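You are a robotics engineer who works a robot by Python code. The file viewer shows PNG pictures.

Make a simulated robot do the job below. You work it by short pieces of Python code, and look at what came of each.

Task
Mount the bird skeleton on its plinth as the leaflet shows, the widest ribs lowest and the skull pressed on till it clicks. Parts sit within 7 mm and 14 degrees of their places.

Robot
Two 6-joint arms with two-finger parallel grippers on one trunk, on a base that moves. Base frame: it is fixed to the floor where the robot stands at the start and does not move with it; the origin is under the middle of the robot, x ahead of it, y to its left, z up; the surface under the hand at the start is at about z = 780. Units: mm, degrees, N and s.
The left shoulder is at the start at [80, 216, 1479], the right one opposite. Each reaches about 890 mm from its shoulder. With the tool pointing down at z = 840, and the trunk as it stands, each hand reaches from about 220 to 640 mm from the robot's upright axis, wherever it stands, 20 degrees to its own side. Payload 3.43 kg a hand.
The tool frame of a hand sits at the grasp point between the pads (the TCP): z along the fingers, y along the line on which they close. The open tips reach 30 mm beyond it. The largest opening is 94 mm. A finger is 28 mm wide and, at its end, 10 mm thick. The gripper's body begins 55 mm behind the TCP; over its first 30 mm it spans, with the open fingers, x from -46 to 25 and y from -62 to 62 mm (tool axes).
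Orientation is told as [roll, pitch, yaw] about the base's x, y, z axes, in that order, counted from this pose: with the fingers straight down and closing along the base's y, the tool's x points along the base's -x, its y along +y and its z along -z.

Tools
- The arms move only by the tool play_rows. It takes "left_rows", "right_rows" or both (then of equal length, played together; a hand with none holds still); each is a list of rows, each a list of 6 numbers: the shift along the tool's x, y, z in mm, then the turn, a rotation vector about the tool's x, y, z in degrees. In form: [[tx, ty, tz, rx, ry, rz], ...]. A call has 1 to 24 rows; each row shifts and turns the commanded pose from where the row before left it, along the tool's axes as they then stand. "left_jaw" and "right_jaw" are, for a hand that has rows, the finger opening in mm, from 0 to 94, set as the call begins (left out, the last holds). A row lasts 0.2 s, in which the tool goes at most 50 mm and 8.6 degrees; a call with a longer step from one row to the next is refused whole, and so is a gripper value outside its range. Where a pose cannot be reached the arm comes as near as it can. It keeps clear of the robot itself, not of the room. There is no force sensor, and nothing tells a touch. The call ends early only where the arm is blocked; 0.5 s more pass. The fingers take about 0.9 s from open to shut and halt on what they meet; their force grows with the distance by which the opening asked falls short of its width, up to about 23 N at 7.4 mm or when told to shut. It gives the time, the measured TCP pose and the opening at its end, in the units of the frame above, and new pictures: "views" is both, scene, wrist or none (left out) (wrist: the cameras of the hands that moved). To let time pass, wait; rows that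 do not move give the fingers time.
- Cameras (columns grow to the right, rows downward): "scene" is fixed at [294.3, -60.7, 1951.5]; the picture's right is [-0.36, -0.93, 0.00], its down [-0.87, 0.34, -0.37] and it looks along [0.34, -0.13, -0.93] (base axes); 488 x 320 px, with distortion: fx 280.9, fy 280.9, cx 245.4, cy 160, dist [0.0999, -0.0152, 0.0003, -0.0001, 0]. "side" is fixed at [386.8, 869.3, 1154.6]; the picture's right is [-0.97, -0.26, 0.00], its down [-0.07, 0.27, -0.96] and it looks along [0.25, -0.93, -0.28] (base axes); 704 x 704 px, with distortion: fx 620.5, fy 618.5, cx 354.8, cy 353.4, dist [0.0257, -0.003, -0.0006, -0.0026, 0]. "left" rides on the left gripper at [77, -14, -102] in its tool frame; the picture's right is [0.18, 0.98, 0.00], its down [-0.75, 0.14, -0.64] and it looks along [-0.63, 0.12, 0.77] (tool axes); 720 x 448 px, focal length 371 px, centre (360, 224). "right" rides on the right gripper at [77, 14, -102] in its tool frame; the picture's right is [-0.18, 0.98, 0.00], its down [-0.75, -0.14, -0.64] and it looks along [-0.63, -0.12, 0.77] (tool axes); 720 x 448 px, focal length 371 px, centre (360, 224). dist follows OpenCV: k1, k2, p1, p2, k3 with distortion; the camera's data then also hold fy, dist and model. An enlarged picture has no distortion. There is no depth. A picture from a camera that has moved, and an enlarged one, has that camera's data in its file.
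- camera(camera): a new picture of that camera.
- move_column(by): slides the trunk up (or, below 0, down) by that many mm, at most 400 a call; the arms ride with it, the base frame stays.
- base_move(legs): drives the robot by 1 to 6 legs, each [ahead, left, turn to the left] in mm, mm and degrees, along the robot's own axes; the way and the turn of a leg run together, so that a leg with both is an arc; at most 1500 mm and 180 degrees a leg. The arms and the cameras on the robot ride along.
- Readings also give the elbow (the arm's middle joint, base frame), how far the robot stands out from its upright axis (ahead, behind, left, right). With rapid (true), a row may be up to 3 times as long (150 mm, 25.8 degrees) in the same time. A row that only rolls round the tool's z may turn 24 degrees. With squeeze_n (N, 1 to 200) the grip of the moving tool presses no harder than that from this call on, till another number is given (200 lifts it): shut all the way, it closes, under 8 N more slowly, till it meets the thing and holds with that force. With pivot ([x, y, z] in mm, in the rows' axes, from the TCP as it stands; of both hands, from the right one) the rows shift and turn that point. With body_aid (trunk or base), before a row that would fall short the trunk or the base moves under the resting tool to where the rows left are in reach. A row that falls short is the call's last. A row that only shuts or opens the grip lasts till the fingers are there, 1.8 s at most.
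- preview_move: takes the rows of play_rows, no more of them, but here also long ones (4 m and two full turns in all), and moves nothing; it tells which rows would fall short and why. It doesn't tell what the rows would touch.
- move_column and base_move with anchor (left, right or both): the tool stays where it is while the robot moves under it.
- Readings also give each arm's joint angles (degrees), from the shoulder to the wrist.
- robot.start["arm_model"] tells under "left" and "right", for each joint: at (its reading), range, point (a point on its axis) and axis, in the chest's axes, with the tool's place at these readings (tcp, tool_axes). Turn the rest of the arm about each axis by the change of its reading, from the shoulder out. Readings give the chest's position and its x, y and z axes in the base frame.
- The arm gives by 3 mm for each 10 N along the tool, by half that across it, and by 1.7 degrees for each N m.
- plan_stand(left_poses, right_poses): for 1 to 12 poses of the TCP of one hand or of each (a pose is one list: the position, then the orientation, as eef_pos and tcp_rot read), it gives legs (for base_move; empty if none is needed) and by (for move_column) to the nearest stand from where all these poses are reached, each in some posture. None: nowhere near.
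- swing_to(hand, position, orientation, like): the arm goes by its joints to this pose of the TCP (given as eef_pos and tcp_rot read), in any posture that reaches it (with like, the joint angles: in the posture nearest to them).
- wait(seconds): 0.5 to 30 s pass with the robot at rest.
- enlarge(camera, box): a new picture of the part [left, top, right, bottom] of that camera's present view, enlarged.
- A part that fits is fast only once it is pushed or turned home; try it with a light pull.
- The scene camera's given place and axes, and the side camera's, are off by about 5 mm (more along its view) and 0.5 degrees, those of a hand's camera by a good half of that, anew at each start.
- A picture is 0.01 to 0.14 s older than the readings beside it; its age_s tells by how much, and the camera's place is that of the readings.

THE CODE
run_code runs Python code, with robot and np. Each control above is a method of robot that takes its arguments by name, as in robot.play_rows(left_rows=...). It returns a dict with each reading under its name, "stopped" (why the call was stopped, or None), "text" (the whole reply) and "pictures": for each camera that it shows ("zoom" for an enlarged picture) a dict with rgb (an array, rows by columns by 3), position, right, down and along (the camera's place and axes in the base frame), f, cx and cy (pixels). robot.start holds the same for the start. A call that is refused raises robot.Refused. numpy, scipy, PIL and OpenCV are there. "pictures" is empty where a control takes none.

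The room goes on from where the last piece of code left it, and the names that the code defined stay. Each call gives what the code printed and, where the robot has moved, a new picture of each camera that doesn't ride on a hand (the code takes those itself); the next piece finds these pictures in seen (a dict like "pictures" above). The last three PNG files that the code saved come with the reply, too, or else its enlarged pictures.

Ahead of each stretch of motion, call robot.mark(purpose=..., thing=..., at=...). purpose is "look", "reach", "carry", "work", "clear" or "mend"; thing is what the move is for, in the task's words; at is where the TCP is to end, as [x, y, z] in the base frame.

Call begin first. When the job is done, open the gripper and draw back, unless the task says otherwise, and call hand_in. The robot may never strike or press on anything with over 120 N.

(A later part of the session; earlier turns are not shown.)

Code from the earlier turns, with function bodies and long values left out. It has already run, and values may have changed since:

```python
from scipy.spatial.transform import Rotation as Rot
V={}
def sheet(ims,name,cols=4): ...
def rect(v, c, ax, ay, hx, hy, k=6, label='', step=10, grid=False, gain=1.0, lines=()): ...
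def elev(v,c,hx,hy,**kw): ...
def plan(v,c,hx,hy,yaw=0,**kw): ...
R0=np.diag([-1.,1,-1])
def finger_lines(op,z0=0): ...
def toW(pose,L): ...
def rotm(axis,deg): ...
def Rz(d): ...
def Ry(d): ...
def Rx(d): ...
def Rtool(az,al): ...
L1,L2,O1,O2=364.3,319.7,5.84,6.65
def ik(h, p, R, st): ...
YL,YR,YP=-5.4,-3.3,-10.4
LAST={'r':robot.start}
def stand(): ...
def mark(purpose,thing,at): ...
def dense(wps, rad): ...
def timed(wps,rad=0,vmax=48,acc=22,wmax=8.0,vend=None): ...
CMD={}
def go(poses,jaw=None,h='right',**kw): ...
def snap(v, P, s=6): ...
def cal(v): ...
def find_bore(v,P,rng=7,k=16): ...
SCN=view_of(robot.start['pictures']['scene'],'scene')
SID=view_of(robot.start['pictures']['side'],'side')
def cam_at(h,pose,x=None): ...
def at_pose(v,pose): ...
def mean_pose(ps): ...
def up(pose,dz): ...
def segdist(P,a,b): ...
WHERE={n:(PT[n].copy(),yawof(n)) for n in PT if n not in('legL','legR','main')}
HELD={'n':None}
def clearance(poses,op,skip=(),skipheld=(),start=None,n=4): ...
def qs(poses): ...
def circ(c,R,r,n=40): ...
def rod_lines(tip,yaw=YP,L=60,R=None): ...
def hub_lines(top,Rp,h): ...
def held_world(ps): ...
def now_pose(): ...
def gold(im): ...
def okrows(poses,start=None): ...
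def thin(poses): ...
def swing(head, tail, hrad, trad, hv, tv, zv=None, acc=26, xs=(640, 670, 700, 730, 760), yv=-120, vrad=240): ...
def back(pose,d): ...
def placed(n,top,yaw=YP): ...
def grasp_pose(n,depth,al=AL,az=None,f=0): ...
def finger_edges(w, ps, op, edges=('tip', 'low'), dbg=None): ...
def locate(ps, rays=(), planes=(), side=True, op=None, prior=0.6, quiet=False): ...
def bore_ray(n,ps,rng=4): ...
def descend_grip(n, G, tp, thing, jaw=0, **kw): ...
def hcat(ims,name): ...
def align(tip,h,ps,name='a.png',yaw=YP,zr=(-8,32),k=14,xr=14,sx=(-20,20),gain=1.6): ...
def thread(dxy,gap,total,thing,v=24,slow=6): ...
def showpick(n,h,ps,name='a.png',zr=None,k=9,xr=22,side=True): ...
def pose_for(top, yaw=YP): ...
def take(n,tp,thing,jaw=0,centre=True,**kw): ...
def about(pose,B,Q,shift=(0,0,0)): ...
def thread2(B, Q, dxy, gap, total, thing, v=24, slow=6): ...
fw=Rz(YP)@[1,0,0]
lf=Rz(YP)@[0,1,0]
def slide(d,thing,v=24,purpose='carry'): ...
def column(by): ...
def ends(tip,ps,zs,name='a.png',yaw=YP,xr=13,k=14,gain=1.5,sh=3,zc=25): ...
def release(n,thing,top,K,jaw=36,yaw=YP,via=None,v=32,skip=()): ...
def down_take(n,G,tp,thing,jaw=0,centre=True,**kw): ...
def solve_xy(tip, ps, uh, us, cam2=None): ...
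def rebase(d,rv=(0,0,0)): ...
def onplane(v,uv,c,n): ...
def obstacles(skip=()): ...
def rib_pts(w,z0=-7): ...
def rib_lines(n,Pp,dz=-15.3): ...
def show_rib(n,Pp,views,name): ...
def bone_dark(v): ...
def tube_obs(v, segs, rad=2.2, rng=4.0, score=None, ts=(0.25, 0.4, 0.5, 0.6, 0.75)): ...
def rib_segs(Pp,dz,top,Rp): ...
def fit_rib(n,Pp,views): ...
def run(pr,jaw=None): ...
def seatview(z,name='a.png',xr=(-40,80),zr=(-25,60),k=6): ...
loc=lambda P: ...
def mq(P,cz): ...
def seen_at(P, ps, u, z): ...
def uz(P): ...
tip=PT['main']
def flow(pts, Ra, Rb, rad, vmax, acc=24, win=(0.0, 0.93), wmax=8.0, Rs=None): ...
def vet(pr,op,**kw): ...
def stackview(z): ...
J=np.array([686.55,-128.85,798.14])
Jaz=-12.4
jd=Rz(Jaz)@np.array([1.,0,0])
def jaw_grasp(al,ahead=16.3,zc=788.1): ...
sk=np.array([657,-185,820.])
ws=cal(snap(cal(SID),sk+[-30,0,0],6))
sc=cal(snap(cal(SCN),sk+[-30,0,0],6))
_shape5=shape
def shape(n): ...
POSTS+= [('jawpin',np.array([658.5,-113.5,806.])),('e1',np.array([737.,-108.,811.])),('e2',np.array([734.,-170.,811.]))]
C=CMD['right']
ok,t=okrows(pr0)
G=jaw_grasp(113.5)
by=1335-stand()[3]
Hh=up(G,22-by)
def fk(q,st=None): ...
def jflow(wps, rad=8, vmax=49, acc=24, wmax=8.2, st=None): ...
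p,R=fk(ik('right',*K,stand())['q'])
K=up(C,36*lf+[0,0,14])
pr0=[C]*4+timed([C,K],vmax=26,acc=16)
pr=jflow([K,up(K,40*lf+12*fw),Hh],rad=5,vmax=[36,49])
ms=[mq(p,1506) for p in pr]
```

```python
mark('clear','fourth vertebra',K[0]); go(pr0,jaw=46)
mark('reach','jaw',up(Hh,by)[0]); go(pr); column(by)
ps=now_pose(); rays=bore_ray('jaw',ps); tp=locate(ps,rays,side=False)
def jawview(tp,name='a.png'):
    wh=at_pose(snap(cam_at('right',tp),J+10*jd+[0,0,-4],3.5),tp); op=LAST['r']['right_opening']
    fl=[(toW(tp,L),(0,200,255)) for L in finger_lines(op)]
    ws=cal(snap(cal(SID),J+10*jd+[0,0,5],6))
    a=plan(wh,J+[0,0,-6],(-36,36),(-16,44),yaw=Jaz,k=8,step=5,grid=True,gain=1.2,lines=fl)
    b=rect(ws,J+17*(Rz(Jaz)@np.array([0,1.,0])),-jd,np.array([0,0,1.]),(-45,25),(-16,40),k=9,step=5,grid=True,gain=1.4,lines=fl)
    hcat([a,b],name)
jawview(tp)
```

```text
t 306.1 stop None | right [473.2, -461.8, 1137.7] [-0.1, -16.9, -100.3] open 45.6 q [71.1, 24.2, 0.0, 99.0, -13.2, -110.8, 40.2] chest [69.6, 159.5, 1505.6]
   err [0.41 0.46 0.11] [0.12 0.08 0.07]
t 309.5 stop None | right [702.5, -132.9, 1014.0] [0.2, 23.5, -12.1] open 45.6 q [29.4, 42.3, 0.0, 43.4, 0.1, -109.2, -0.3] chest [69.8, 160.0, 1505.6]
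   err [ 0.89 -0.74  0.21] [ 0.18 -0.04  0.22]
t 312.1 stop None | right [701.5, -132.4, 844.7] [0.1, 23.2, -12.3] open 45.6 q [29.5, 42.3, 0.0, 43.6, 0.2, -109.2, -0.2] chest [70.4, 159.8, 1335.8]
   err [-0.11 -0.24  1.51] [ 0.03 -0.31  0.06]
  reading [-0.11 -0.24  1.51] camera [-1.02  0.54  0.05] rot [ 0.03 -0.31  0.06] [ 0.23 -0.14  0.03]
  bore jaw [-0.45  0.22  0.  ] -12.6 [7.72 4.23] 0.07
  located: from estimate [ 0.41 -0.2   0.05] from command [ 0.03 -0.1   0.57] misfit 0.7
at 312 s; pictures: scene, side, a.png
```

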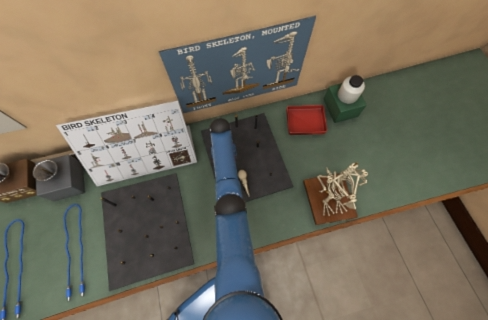

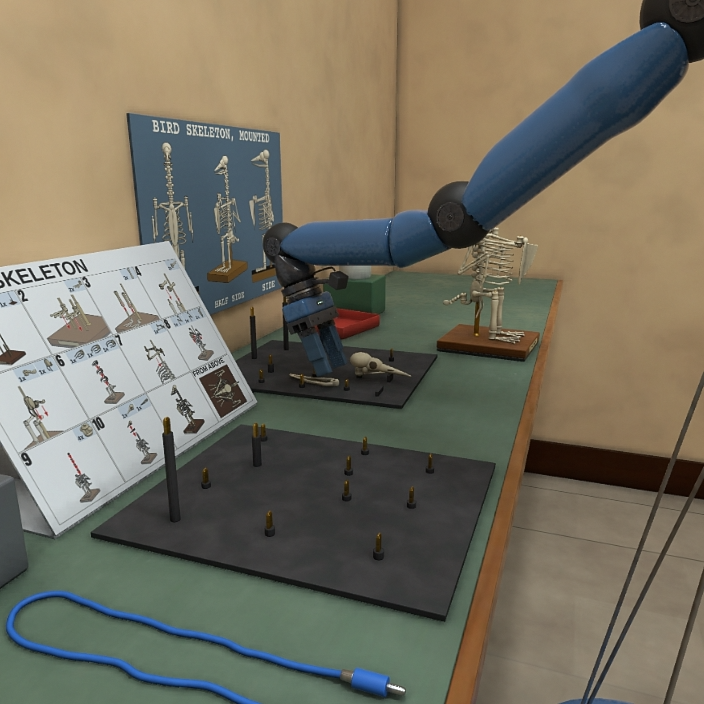

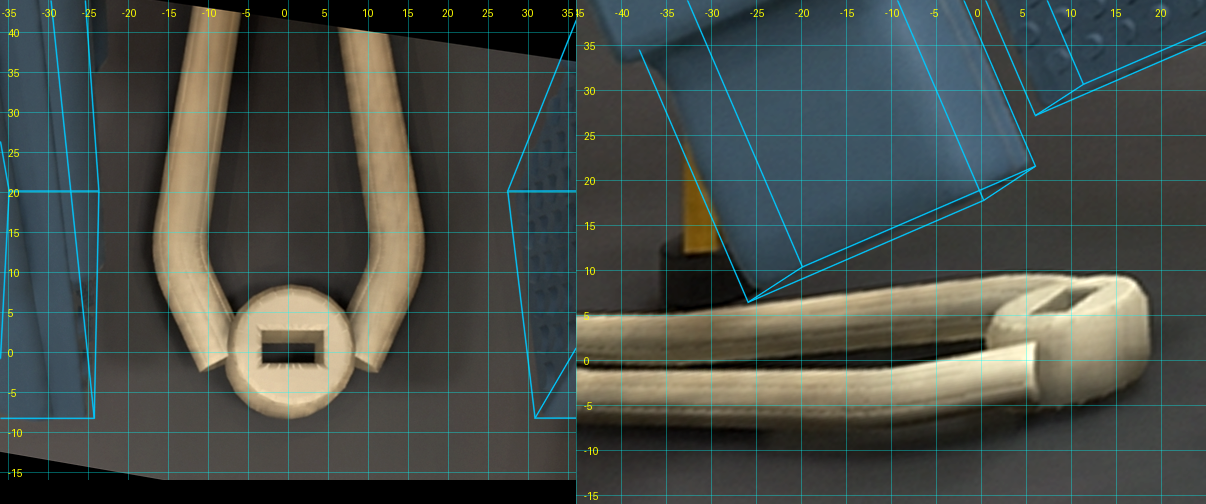

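```python
G=jaw_grasp(113.5,ahead=15.8,zc=788.0)
off=tp[0]-CMD['right'][0]; C=CMD['right']; T=(G[0]-off,G[1]); hgt=C[0][2]-T[0][2]
pr=timed([C,up(T,hgt*.55),T],rad=8,vmax=14,acc=7); print(okrows(pr)); mark('reach','jaw',G[0]); go(pr)
ps=now_pose(); rays=bore_ray('jaw',ps); tp=locate(ps,rays,side=False); print(tp[0]-G[0]); jawview(tp)
```

```text
(True, 'every row is in reach')
t 313.4 stop None | right [700.7, -132.8, 821.7] [0.1, 23.2, -12.3] open 45.6 q [29.5, 43.8, 0.0, 36.7, 0.1, -103.8, -0.2] chest [70.5, 159.8, 1335.7]
   err [-0.39 -0.84  1.17] [ 0.03 -0.31  0.06]
  reading [-0.39 -0.84  1.17] camera [-0.34 -0.34  1.04] rot [ 0.03 -0.31  0.06] [ 0.16 -0.12 -0.  ]
  bore jaw [0.02 0.22 0.  ] -12.5 [7.7  4.21] 0.07
  located: from estimate [-0.02 -0.2   0.02] from command [-0.26 -0.59  0.76] misfit 0.3
[-0.29 -0.5   0.19]
at 313 s; pictures: scene, side, a.png
```

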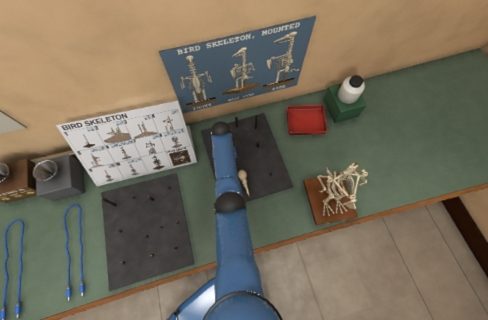

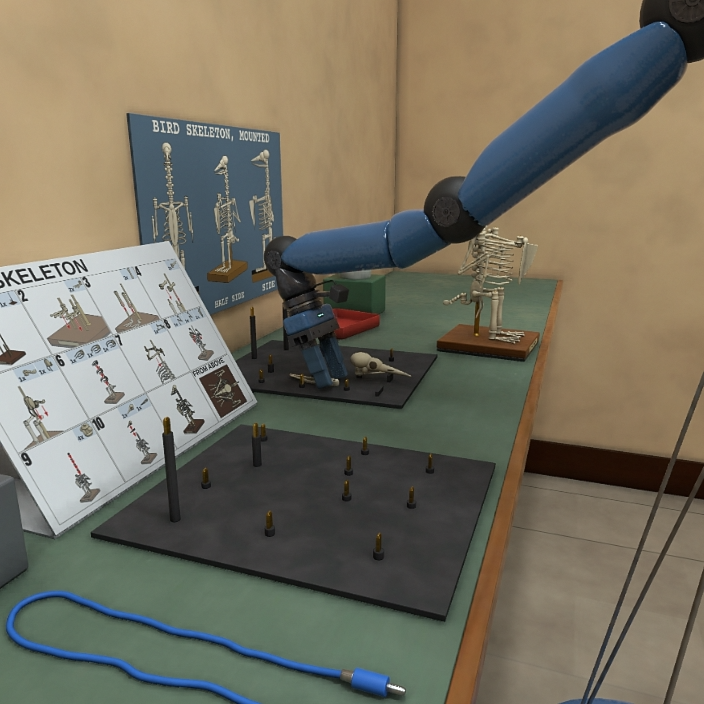

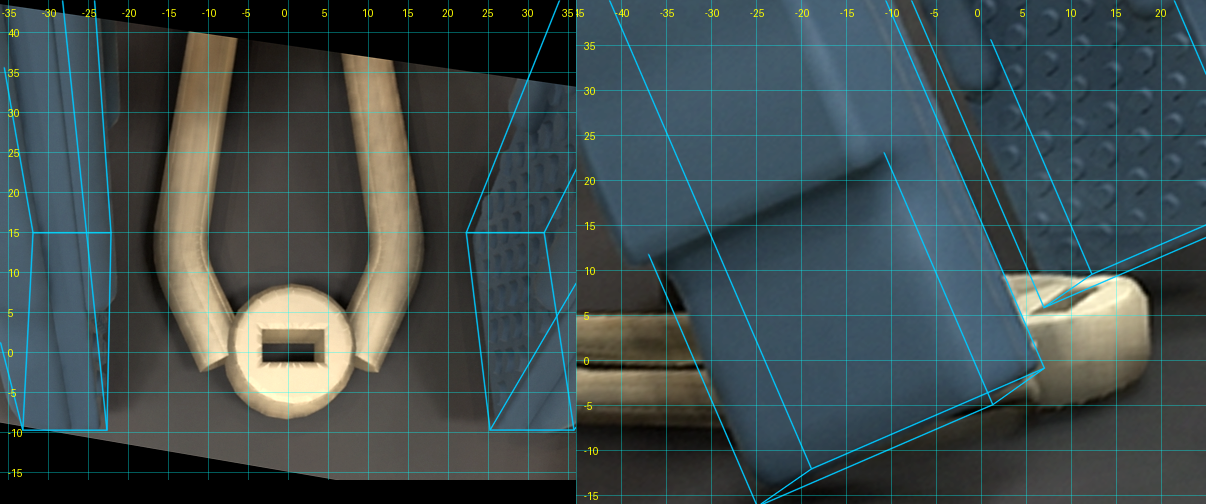

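```python
op=take('jaw',tp,'jaw'); print(op)
ps=now_pose(); tp2=locate(ps,side=False); jawview(tp)
P=held_world(tp)[0]; w=at_pose(snap(cam_at('right',tp),P),tp); print(find_bore(w,P,4),P)
```

```text
t 314.4 stop None | right [700.2, -132.3, 821.2] [0.2, 23.5, -12.3] open 32.4 q [29.5, 43.7, 0.0, 36.8, 0.1, -103.9, -0.2] chest [70.6, 159.8, 1335.7]
   err [-0.89 -0.34  0.67] [ 0.18 -0.04  0.02]
held jaw [ 4.29  0.55 27.11]
32.4
  reading [-0.89 -0.34  0.67] camera [-1.7   0.97  0.37] rot [ 0.18 -0.04  0.02] [ 0.25 -0.05  0.02]
  located: from estimate [0. 0. 0.] from command [-0.86  0.21  0.35] misfit 0.0
(array([ 686.7 , -129.35,  798.11]), np.float64(-12.070071790722459), array([7.78, 4.25]), 0.07736637582257856) [ 686.49 -129.36  798.11]
at 314 s; pictures: scene, side, a.png
```

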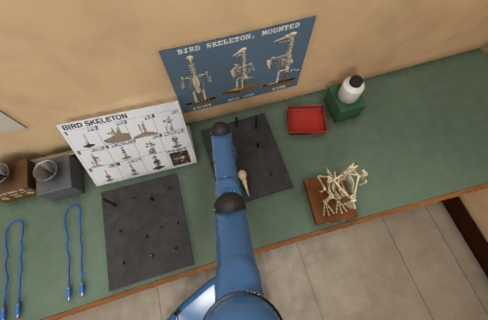

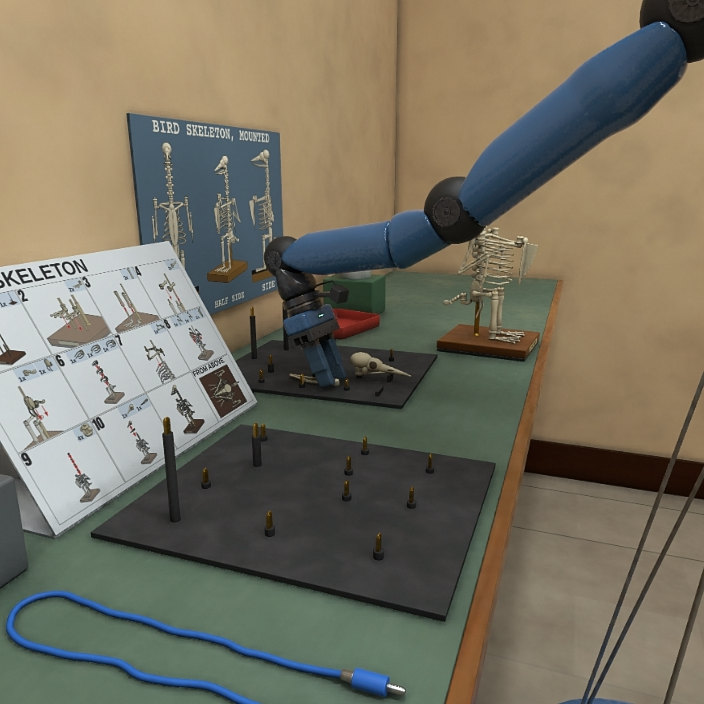

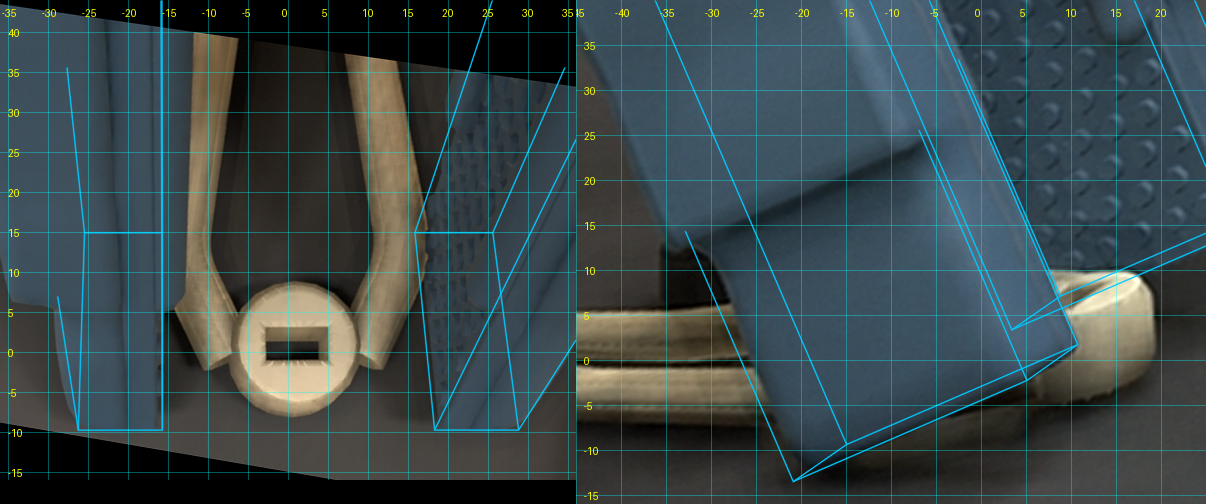

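```python
HELD['yaw']=180-12.2; HELD['p']=HELD['p']+HELD['R0'].T@np.array([0.2,0,0.3])
mark('carry','jaw to the rod',CMD['right'][0]+[0,0,170]); column(170)
ps=now_pose(); P=held_world(ps)[0]; w=at_pose(snap(cam_at('right',ps),P),ps); print(find_bore(w,P,4),P)
ws=cal(snap(cal(SID),P+40*jd,6))
a=rect(ws,P,-jd,np.array([0,0,1.]),(-100,15),(-22,15),k=9,step=5,grid=True,gain=1.2)
b=rect(V['sideJ'],J,-jd,np.array([0,0,1.]),(-100,15),(-22,15),k=9,step=5,grid=True,gain=1.2)
sheet([a,b],'a.png',cols=1)
```

```text
t 317.1 stop None | right [700.9, -132.6, 990.4] [0.2, 23.5, -12.3] open 32.4 q [29.5, 43.9, 0.0, 36.2, 0.1, -103.5, -0.2] chest [71.8, 160.6, 1506.1]
   err [-0.19 -0.64 -0.13] [ 0.18 -0.04  0.02]
  reading [-0.19 -0.64 -0.13] camera [-0.68  0.18 -1.4 ] rot [ 0.18 -0.04  0.02] [ 0.15 -0.05  0.08]
(array([ 686.63, -128.86,  967.17]), np.float64(-12.070133448031726), array([7.74, 4.24]), 0.07907334716096563) [ 686.61 -128.91  967.17]
at 317 s; pictures: scene, side, a.png
```

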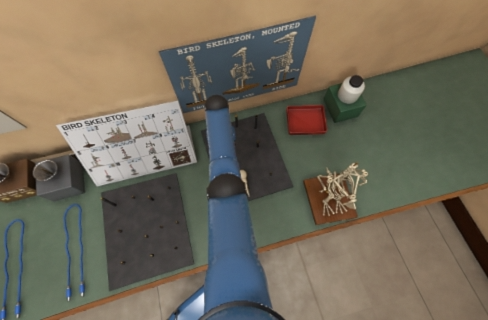

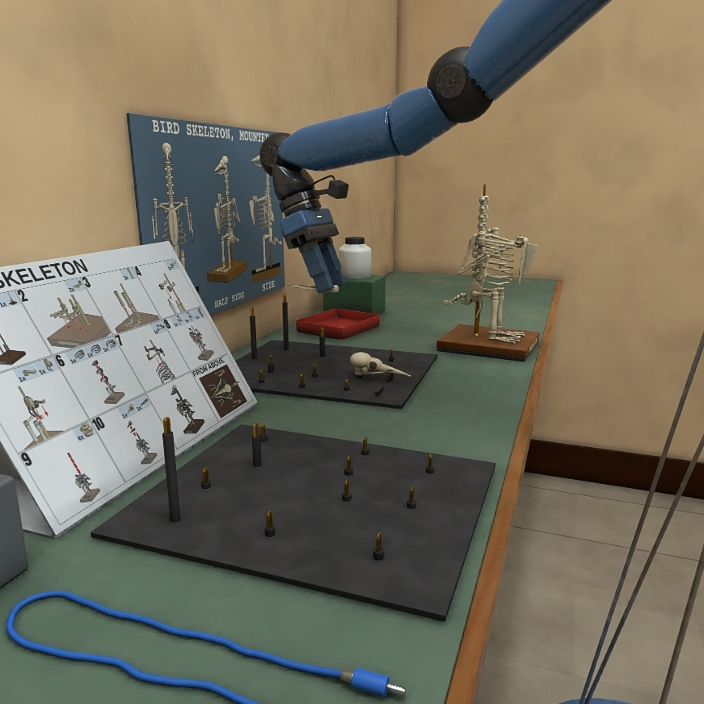

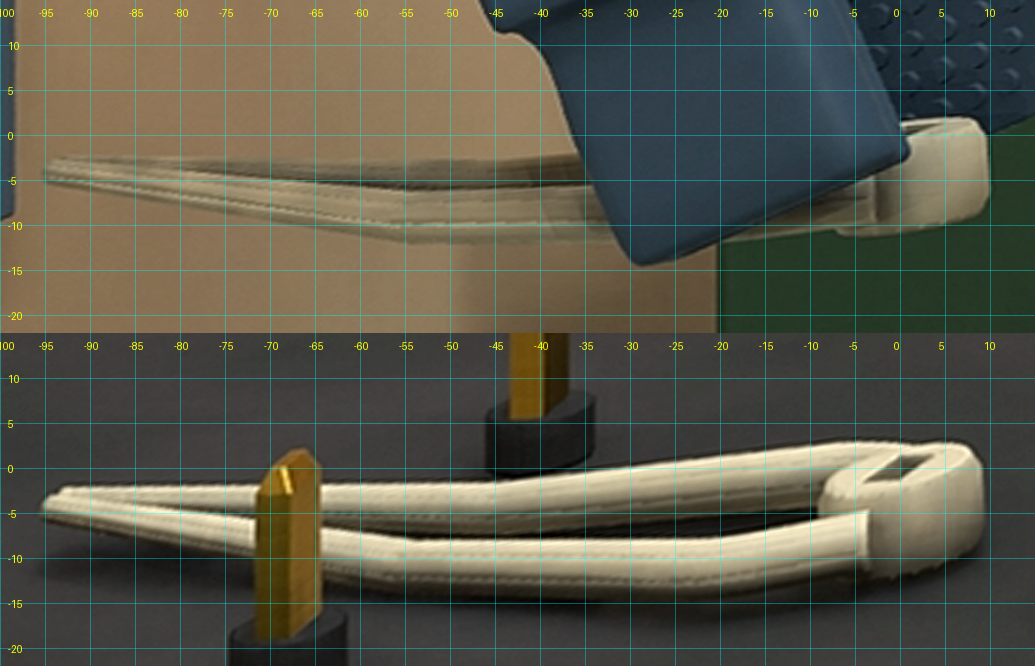

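```python
C=CMD['right']; H=about(pose_for(tip+[0,0,10.8+5]),tip+[0,0,5],rotm(lf,1.5)); H=up(H,[0.5,0.5,0]); print(H[0],mq(H,1506))
def carry_jaw(via,wmax,e):
    Qe=H[1]@(Rz(YP-HELD['yaw']-360*(YP-HELD['yaw']>0))@C[1]).T; rv=Rot.from_matrix(Qe).as_rotvec(); dy=(YP-HELD['yaw'])
    Rs=lambda g: Rot.from_rotvec(rv*g).as_matrix()@Rz(dy*g)@C[1]
    return flow([C[0]]+via+[H[0]],C[1],H[1],[150]*(len(via)-1)+[70],30,acc=16,win=(0,1.0),wmax=wmax,Rs=Rs)
print(YP-HELD['yaw'])
pr=jflow([C,H],wmax=8.5,vmax=26,acc=20); print(len(pr),[mq(p,1506)[0] for p in pr]); print(np.array([np.r_[p,held_world((p,R))[0]-tip,np.degrees(np.arccos(held_world((p,R))[1][2,2]))] for p,R in pr]).round())
```

```text
[ 452.68 -490.68 1169.1 ] (2.2, [86, 28, 98, 20, -113, 131])
-178.20000000000002
23 [7.2, 8.9, 10.9, 10.6, 10.2, 9.7, 9.3, 8.8, 8.4, 7.9, 7.5, 7.0, 6.6, 6.1, 5.7, 5.2, 4.7, 4.3, 3.8, 3.3, 2.8, 2.4, 2.2]
[[ 702. -139.  992.  222.  358. -161.    1.]
 [ 702. -159.  998.  224.  340. -156.    3.]
 [ 702. -179. 1003.  224.  320. -151.    5.]
 [ 700. -200. 1009.  224.  301. -145.    6.]
 [ 697. -220. 1016.  222.  281. -139.    8.]
 [ 692. -241. 1023.  219.  261. -132.    9.]
 [ 687. -261. 1030.  215.  241. -125.   10.]
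 [ 680. -282. 1037.  210.  221. -118.   11.]
 [ 672. -302. 1045.  203.  202. -111.   12.]
 [ 662. -321. 1053.  196.  182. -103.   12.]
 [ 651. -340. 1061.  186.  163.  -95.   12.]
 [ 639. -359. 1069.  176.  144.  -86.   12.]
 [ 626. -376. 1078.  164.  126.  -77.   12.]
 [ 611. -393. 1087.  151.  108.  -68.   12.]
 [ 596. -409. 1096.  137.   91.  -59.   11.]
 [ 579. -424. 1106.  122.   75.  -49.   10.]
 [ 561. -438. 1115.  105.   60.  -39.   10.]
 [ 543. -451. 1125.   88.   46.  -29.    8.]
 [ 523. -462. 1135.   69.   34.  -19.    7.]
 [ 503. -473. 1145.   49.   22.   -9.    6.]
 [ 482. -481. 1155.   29.   12.    2.    4.]
 [ 461. -488. 1165.    9.    3.   12.    2.]
 [ 453. -491. 1169.    1.    0.   16.    2.]]
at 317 s; pictures: none, as the robot has not moved
```

```python
for dv,dr in (([60,30,2],20),([70,25,3],24),([80,25,4],26)):
    q=ik('right',*up(H,dv),stand())['q'].copy(); q[5]-=dr; W=fk(q)
    pr=jflow([C,W,H],rad=[(16,16)],wmax=8.5,vmax=28,acc=20)
    st_=[C]+pr; mx=max(np.degrees(Rot.from_matrix(a[1].T@b[1]).magnitude()) for a,b in zip(st_,st_[1:]))
    print(dv,len(pr),round(mx,2),min(mq(p,1506)[0] for p in pr)); 
    if len(pr)<=24: print(okrows(pr)); clearance(pr,32.4,n=8)
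    print(np.array([np.r_[held_world((p,R))[0]-tip,np.degrees(np.arccos(held_world((p,R))[1][2,2]))] for p,R in pr[-6:]]).round())
    if len(pr)<=24 and okrows(pr)[0]: break
```

```text
[60, 30, 2] 23 8.37 2.2
(True, 'every row is in reach')
  clear: [('held', 'main', 2.3), ('finger', 'main', 7.8), ('held', 'vertB', 24.2)]
[[98. 53. -6. 10.]
 [78. 41.  4.  9.]
 [57. 28. 11.  7.]
 [33. 16. 15.  4.]
 [10.  4. 16.  2.]
 [ 1.  0. 16.  2.]]
at 317 s; pictures: scene, side
```

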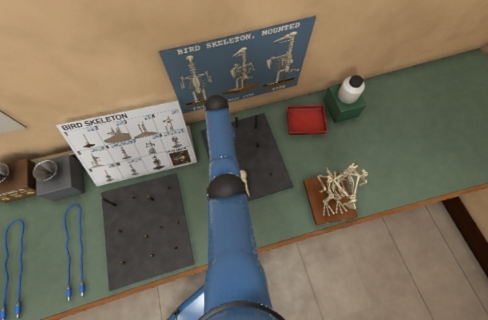

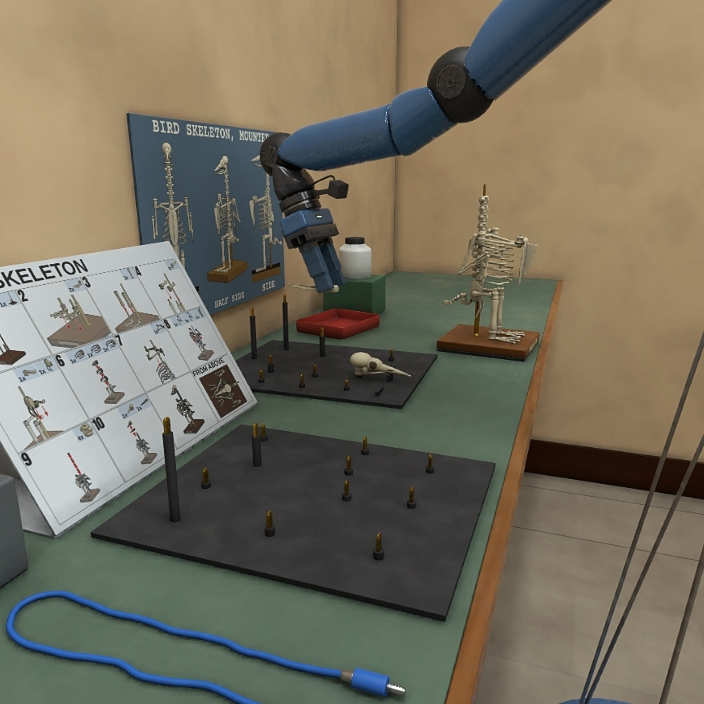

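```python
H=about(pose_for(tip+[0,0,10.8+6]),tip+[0,0,6],rotm(lf,1.3)); H=up(H,[0.5,0.5,0])
def lagged(pr,C):
    al=[C]+pr; return [mean_pose([a,b,b,c]) for a,b,c in zip(al,al[1:],al[2:])]+[pr[-1]]
best=None
for dv,dr in (([70,15,16],22),([85,20,20],26),([90,25,24],28),([100,25,26],30)):
    q=ik('right',*up(H,dv),stand())['q'].copy(); q[5]-=dr; q[4]=max(q[4],-113.2); W=fk(q)
    pr=jflow([C,W,H],rad=[(14,14)],wmax=8.5,vmax=30,acc=20)
    st_=[C]+pr; mx=max(np.degrees(Rot.from_matrix(a[1].T@b[1]).magnitude()) for a,b in zip(st_,st_[1:]))
    print(dv,len(pr),round(mx,2),min(mq(p,1506)[0] for p in pr),len(pr)<=24 and okrows(pr)[0]); clearance(lagged(pr,C),32.4,n=8)
    print(np.array([np.r_[held_world((p,R))[0]-tip,np.degrees(np.arccos(held_world((p,R))[1][2,2]))] for p,R in pr[-6:]]).round())
    globals()['pr_%d'%dv[0]]=pr
```

```text
[70, 15, 16] 23 8.42 2.1 True
  clear: [('held', 'main', 3.3), ('finger', 'main', 14.0)]
[[104.  38.  11.  11.]
 [ 83.  25.  20.   9.]
 [ 59.  15.  24.   7.]
 [ 34.   7.  23.   4.]
 [ 10.   2.  19.   2.]
 [  1.   0.  17.   1.]]
[85, 20, 20] 23 8.43 2.1 True
  clear: [('held', 'main', 3.3), ('finger', 'main', 14.3)]
[[108.  38.  19.  11.]
 [ 86.  25.  26.  10.]
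 [ 62.  15.  28.   7.]
 [ 35.   7.  24.   4.]
 [ 10.   2.  19.   2.]
 [  1.   0.  17.   1.]]
[90, 25, 24] 23 8.43 2.1 True
  clear: [('held', 'main', 3.3), ('finger', 'main', 14.4)]
[[109.  40.  25.  12.]
 [ 86.  27.  31.  10.]
 [ 61.  17.  30.   7.]
 [ 35.   8.  25.   4.]
 [ 10.   2.  19.   2.]
 [  1.   0.  17.   1.]]
[100, 25, 26] 23 8.44 2.1 True
  clear: [('held', 'main', 3.3), ('finger', 'main', 14.7)]
[[113.  37.  29.  12.]
 [ 90.  25.  33.  10.]
 [ 63.  15.  31.   7.]
 [ 36.   7.  25.   4.]
 [ 10.   2.  19.   2.]
 [  1.   0.  17.   1.]]
at 317 s; pictures: scene, side
```

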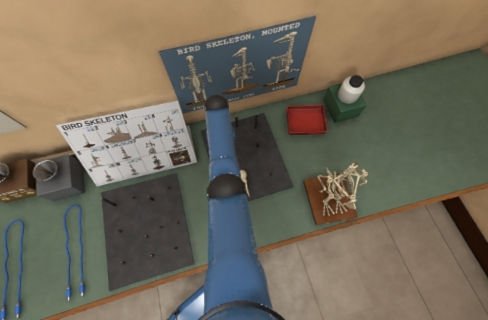

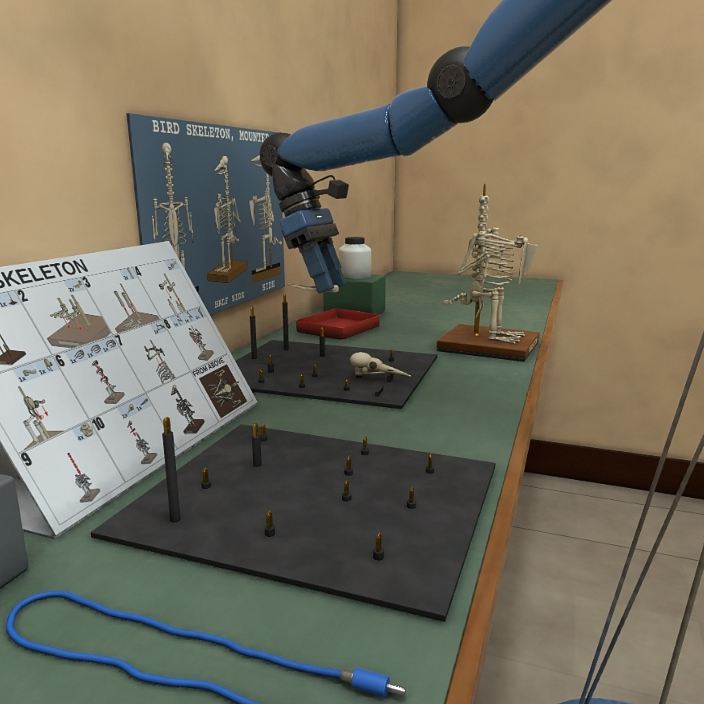

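```python
pr=pr_100; lg=lagged(pr,C); clearance(lg[:-2],32.4,n=8)
mark('carry','jaw to the rod',H[0]); go(pr); ps=now_pose(); P=held_world(ps)[0]; print(P-tip)
def jawrod(ps,zc=6):
    rl=[(l,(0,255,0)) for l in rod_lines(tip,YP)]; P=held_world(ps)[0]
    wh=at_pose(snap(cam_at('right',ps),tip+[0,0,zc],6),ps); ws=cal(snap(cal(SID),tip+[-30,0,5],6))
    a=plan(wh,tip,(-12,12),(-12,12),yaw=YP,k=22,step=2,grid=True,gain=1.5,lines=rl)
    b=elev(ws,tip,(-14,18),(-12,22),k=18,step=2,gain=1.3,grid=True,lines=rl)
    hcat([a,b],'a.png'); elev(ws,tip,(-20,110),(-30,25),k=9,step=10,gain=1.3,grid=True).save('b.png'); print('bore top',find_bore(wh,P,4),P); return wh,ws
wh,ws=jawrod(ps)
```

```text
clear: [('held', 'main', 16.2)]
t 322.0 stop None | right [450.3, -491.5, 1169.4] [-0.1, 22.1, 169.1] open 32.4 q [86.8, 28.1, 0.0, 97.8, 20.5, -112.8, 131.3] chest [70.3, 158.2, 1506.0]
   err [-2.26 -0.84 -0.65] [ 0.11  0.08 -0.26]
  reading [-2.26 -0.84 -0.65] camera [-0.96 -0.91 -0.03] rot [ 0.11  0.08 -0.26] [ 0.12  0.01 -0.3 ]
[-0.35 -0.14 16.56]
bore top (array([ 464.86, -493.63, 1146.64]), np.float64(-10.159600893625447), array([8.11, 4.63]), 0.3564206692239241) [ 465.25 -493.88 1146.64]
at 322 s; pictures: scene, side, a.png, b.png
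```

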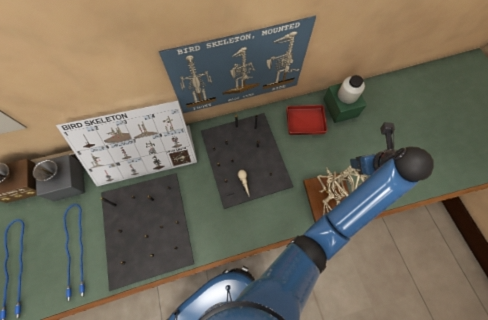

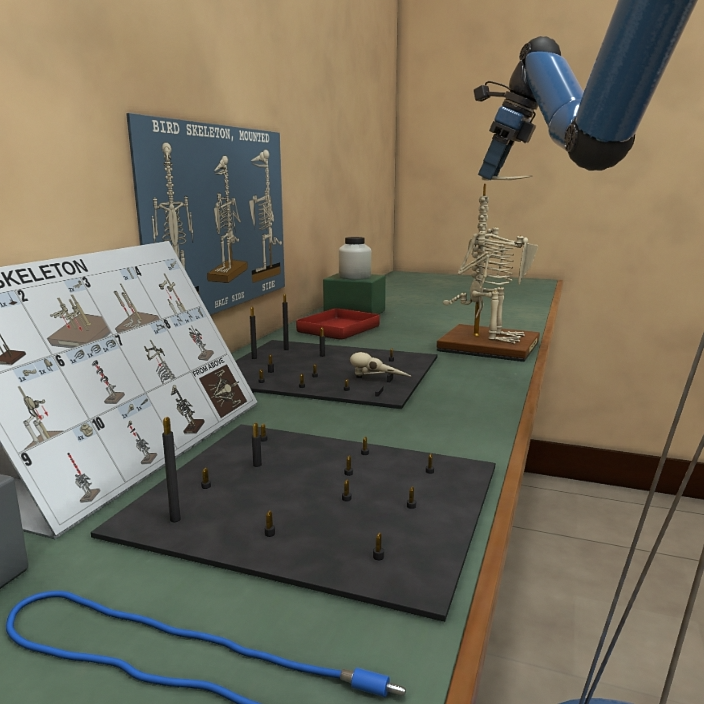

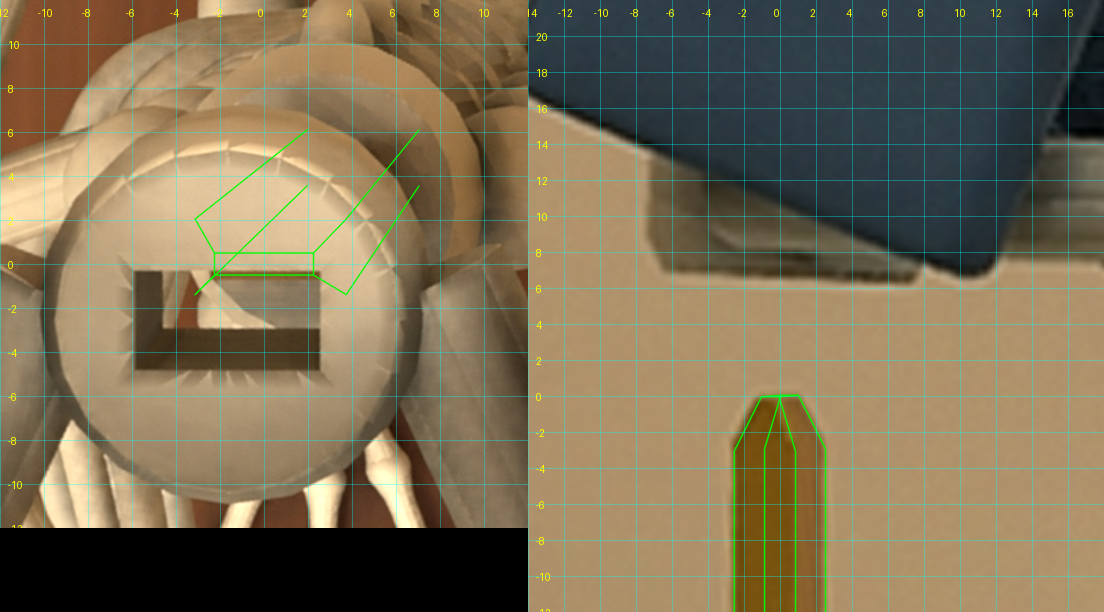

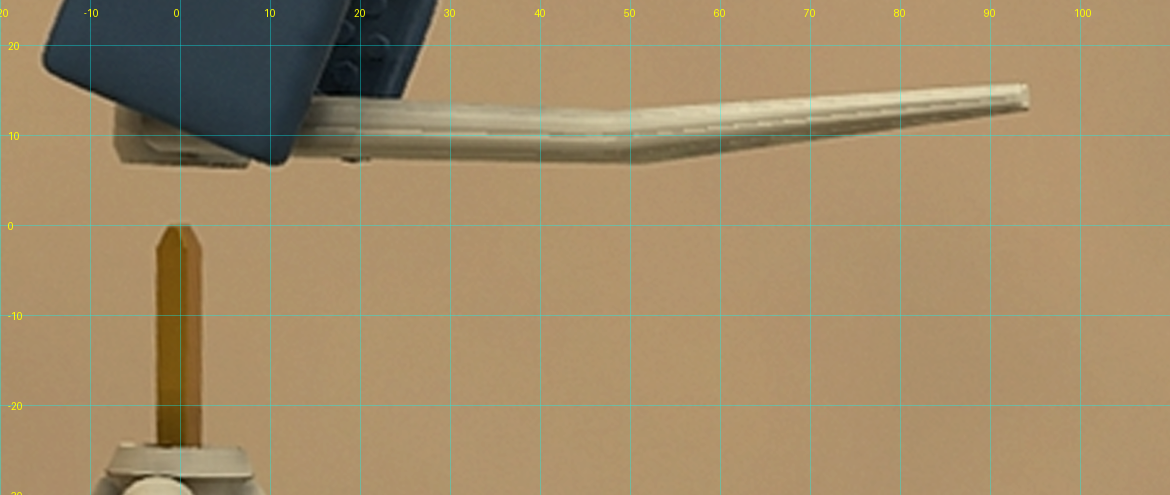

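```python
thread2(tip+[0,0,6.6],rotm(lf,1.6),(0.25*fw+0.15*lf)[:2],6.6,30.4,'jaw onto the rod',v=14,slow=5)
ps=now_pose(); ws=cal(snap(cal(SID),tip+[-30,0,-15],6)); wh=at_pose(snap(cam_at('right',ps),tip+[0,0,-10],5),ps)
hcat([plan(wh,tip,(-12,12),(-12,12),yaw=YP,k=16,step=2,grid=True,gain=1.5),elev(ws,tip,(-20,110),(-50,12),k=8,step=10,gain=1.3,grid=True)],'a.png')
```

```text
t 323.4 stop None | right [453.2, -491.8, 1139.8] [-0.2, 20.7, 169.2] open 32.4 q [86.3, 26.7, 0.0, 94.7, 18.8, -109.4, 129.7] chest [71.0, 159.4, 1504.7]
   err [-0.56 -1.07 -0.21] [ 0.18 -0.13 -0.13]
  reading [-0.56 -1.07 -0.21] camera [-0.6  -0.93  0.59] rot [ 0.18 -0.13 -0.13] [ 0.21 -0.2  -0.27]
at 323 s; pictures: scene, side, a.png
```

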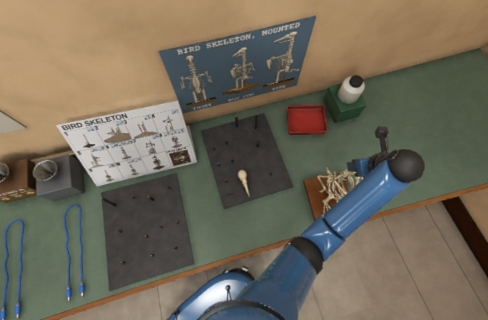

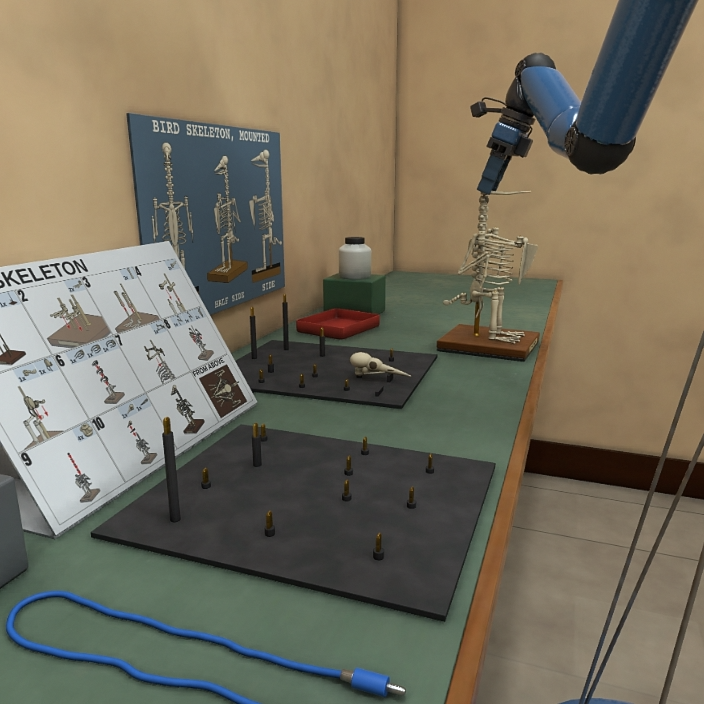

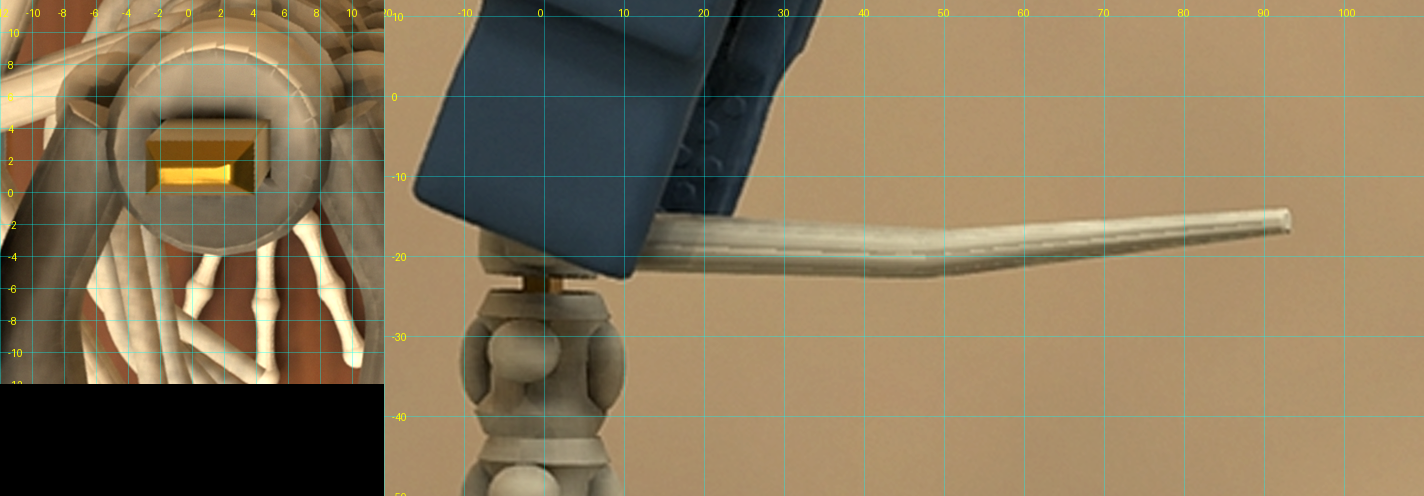

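```python
C=CMD['right']; T=about(C,tip+[0,0,-22.5],rotm(lf,2.5),[0,0,-1.8]+(-0.3*fw))
pr=timed([C,T],vmax=8,acc=6); print(len(pr),okrows(pr)); mark('carry','jaw onto the rod',T[0]); go(pr)
ps=now_pose(); ws=cal(snap(cal(SID),tip+[-30,0,-15],6)); wh=at_pose(snap(cam_at('right',ps),tip+[0,0,-10],5),ps)
hcat([plan(wh,tip,(-12,12),(-12,12),yaw=YP,k=16,step=2,grid=True,gain=1.5),elev(ws,tip,(-20,110),(-50,12),k=8,step=10,gain=1.3,grid=True)],'a.png')
```

```text
4 (True, 'every row is in reach')
t 324.4 stop None | right [454.0, -491.9, 1138.6] [-0.2, 18.4, 169.0] open 32.4 q [85.4, 27.4, 0.0, 93.8, 16.6, -110.3, 129.7] chest [71.0, 159.4, 1504.7]
   err [-0.87 -0.97 -0.11] [ 0.15 -0.33 -0.34]
  reading [-0.87 -0.97 -0.11] camera [-0.83 -1.3  -0.42] rot [ 0.15 -0.33 -0.34] [ 0.05 -0.4  -0.26]
at 324 s; pictures: scene, side, a.png
```

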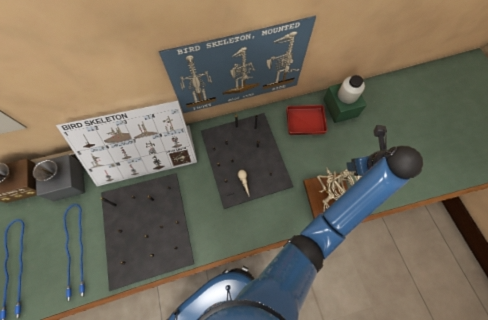

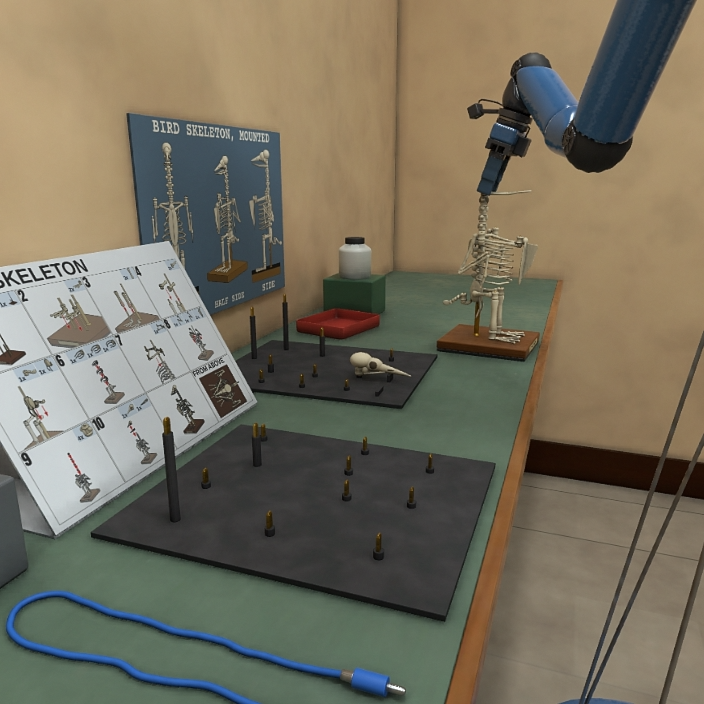

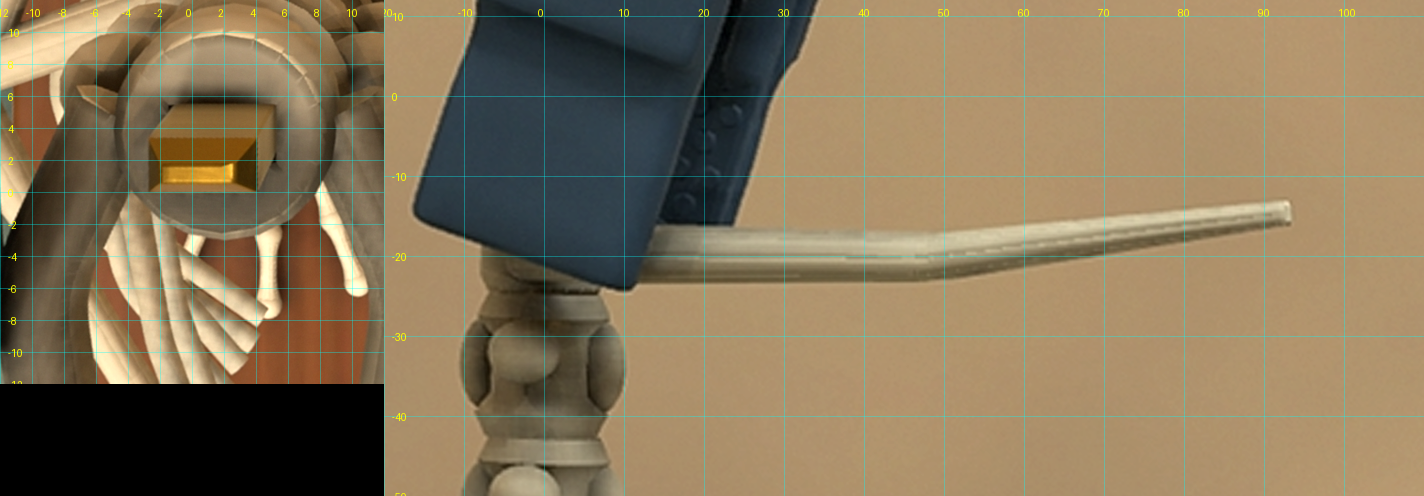

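```python
C=CMD['right']; placed('jaw',np.r_[tip[:2],1116.3],YP); HELD['n']=None
K=about(C,C[0],rotm(lf,-8),[0,0,34]-4*fw); pr0=[C]*4+timed([C,K],vmax=24,acc=14); print(okrows(pr0),mq(K,1505)); clearance(pr0[3:],50)
mark('clear','jaw',K[0]); go(pr0,jaw=50)
ps=now_pose(); wh=at_pose(snap(cam_at('right',ps),tip+[0,0,-19]-18*fw,3.2),ps); V['jawtop']=wh
ws=cal(snap(cal(SID),tip+[-30,0,-15],6)); V['jawside']=ws
hcat([plan(wh,tip+[0,0,-19.5],(-22,22),(-50,12),yaw=YP,k=12,step=2,grid=True,gain=1.3,lines=[(l,(0,255,0)) for l in rod_lines(tip,YP)]),elev(ws,tip,(-20,100),(-50,12),k=7,step=10,gain=1.3,grid=True)],'a.png')
sk=WHERE['skull'][0]
ims=[elev(v,sk,(-14,22),(-10,22),k=14,step=2,grid=True,gain=1.3,label=l) for v,l in ((cal(snap(cal(SID),sk+[0,0,8],6)),'side'),(V['C_grasp'],'hand1'),(V['C_hover'],'hand2'))]
hcat(ims,'b.png')
```

```text
(True, 'every row is in reach') (3.9, [88, 26, 100, 24, -111, 132])
  clear: [('finger', 'jaw', 7.3), ('finger', 'vertB', 13.7), ('finger', 'main', 20.7)]
t 326.8 stop None | right [450.0, -490.8, 1173.0] [-0.1, 26.1, 169.1] open 50.1 q [88.4, 26.9, 0.0, 99.4, 24.1, -111.0, 131.2] chest [70.5, 159.5, 1504.6]
   err [-0.93 -0.59  0.29] [ 0.08 -0.02 -0.26]
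  reading [-0.93 -0.59  0.29] camera [-3.57 -1.55  0.81] rot [ 0.08 -0.02 -0.26] [ 0.08  0.18 -0.27]
at 327 s; pictures: scene, side, a.png, b.png
```

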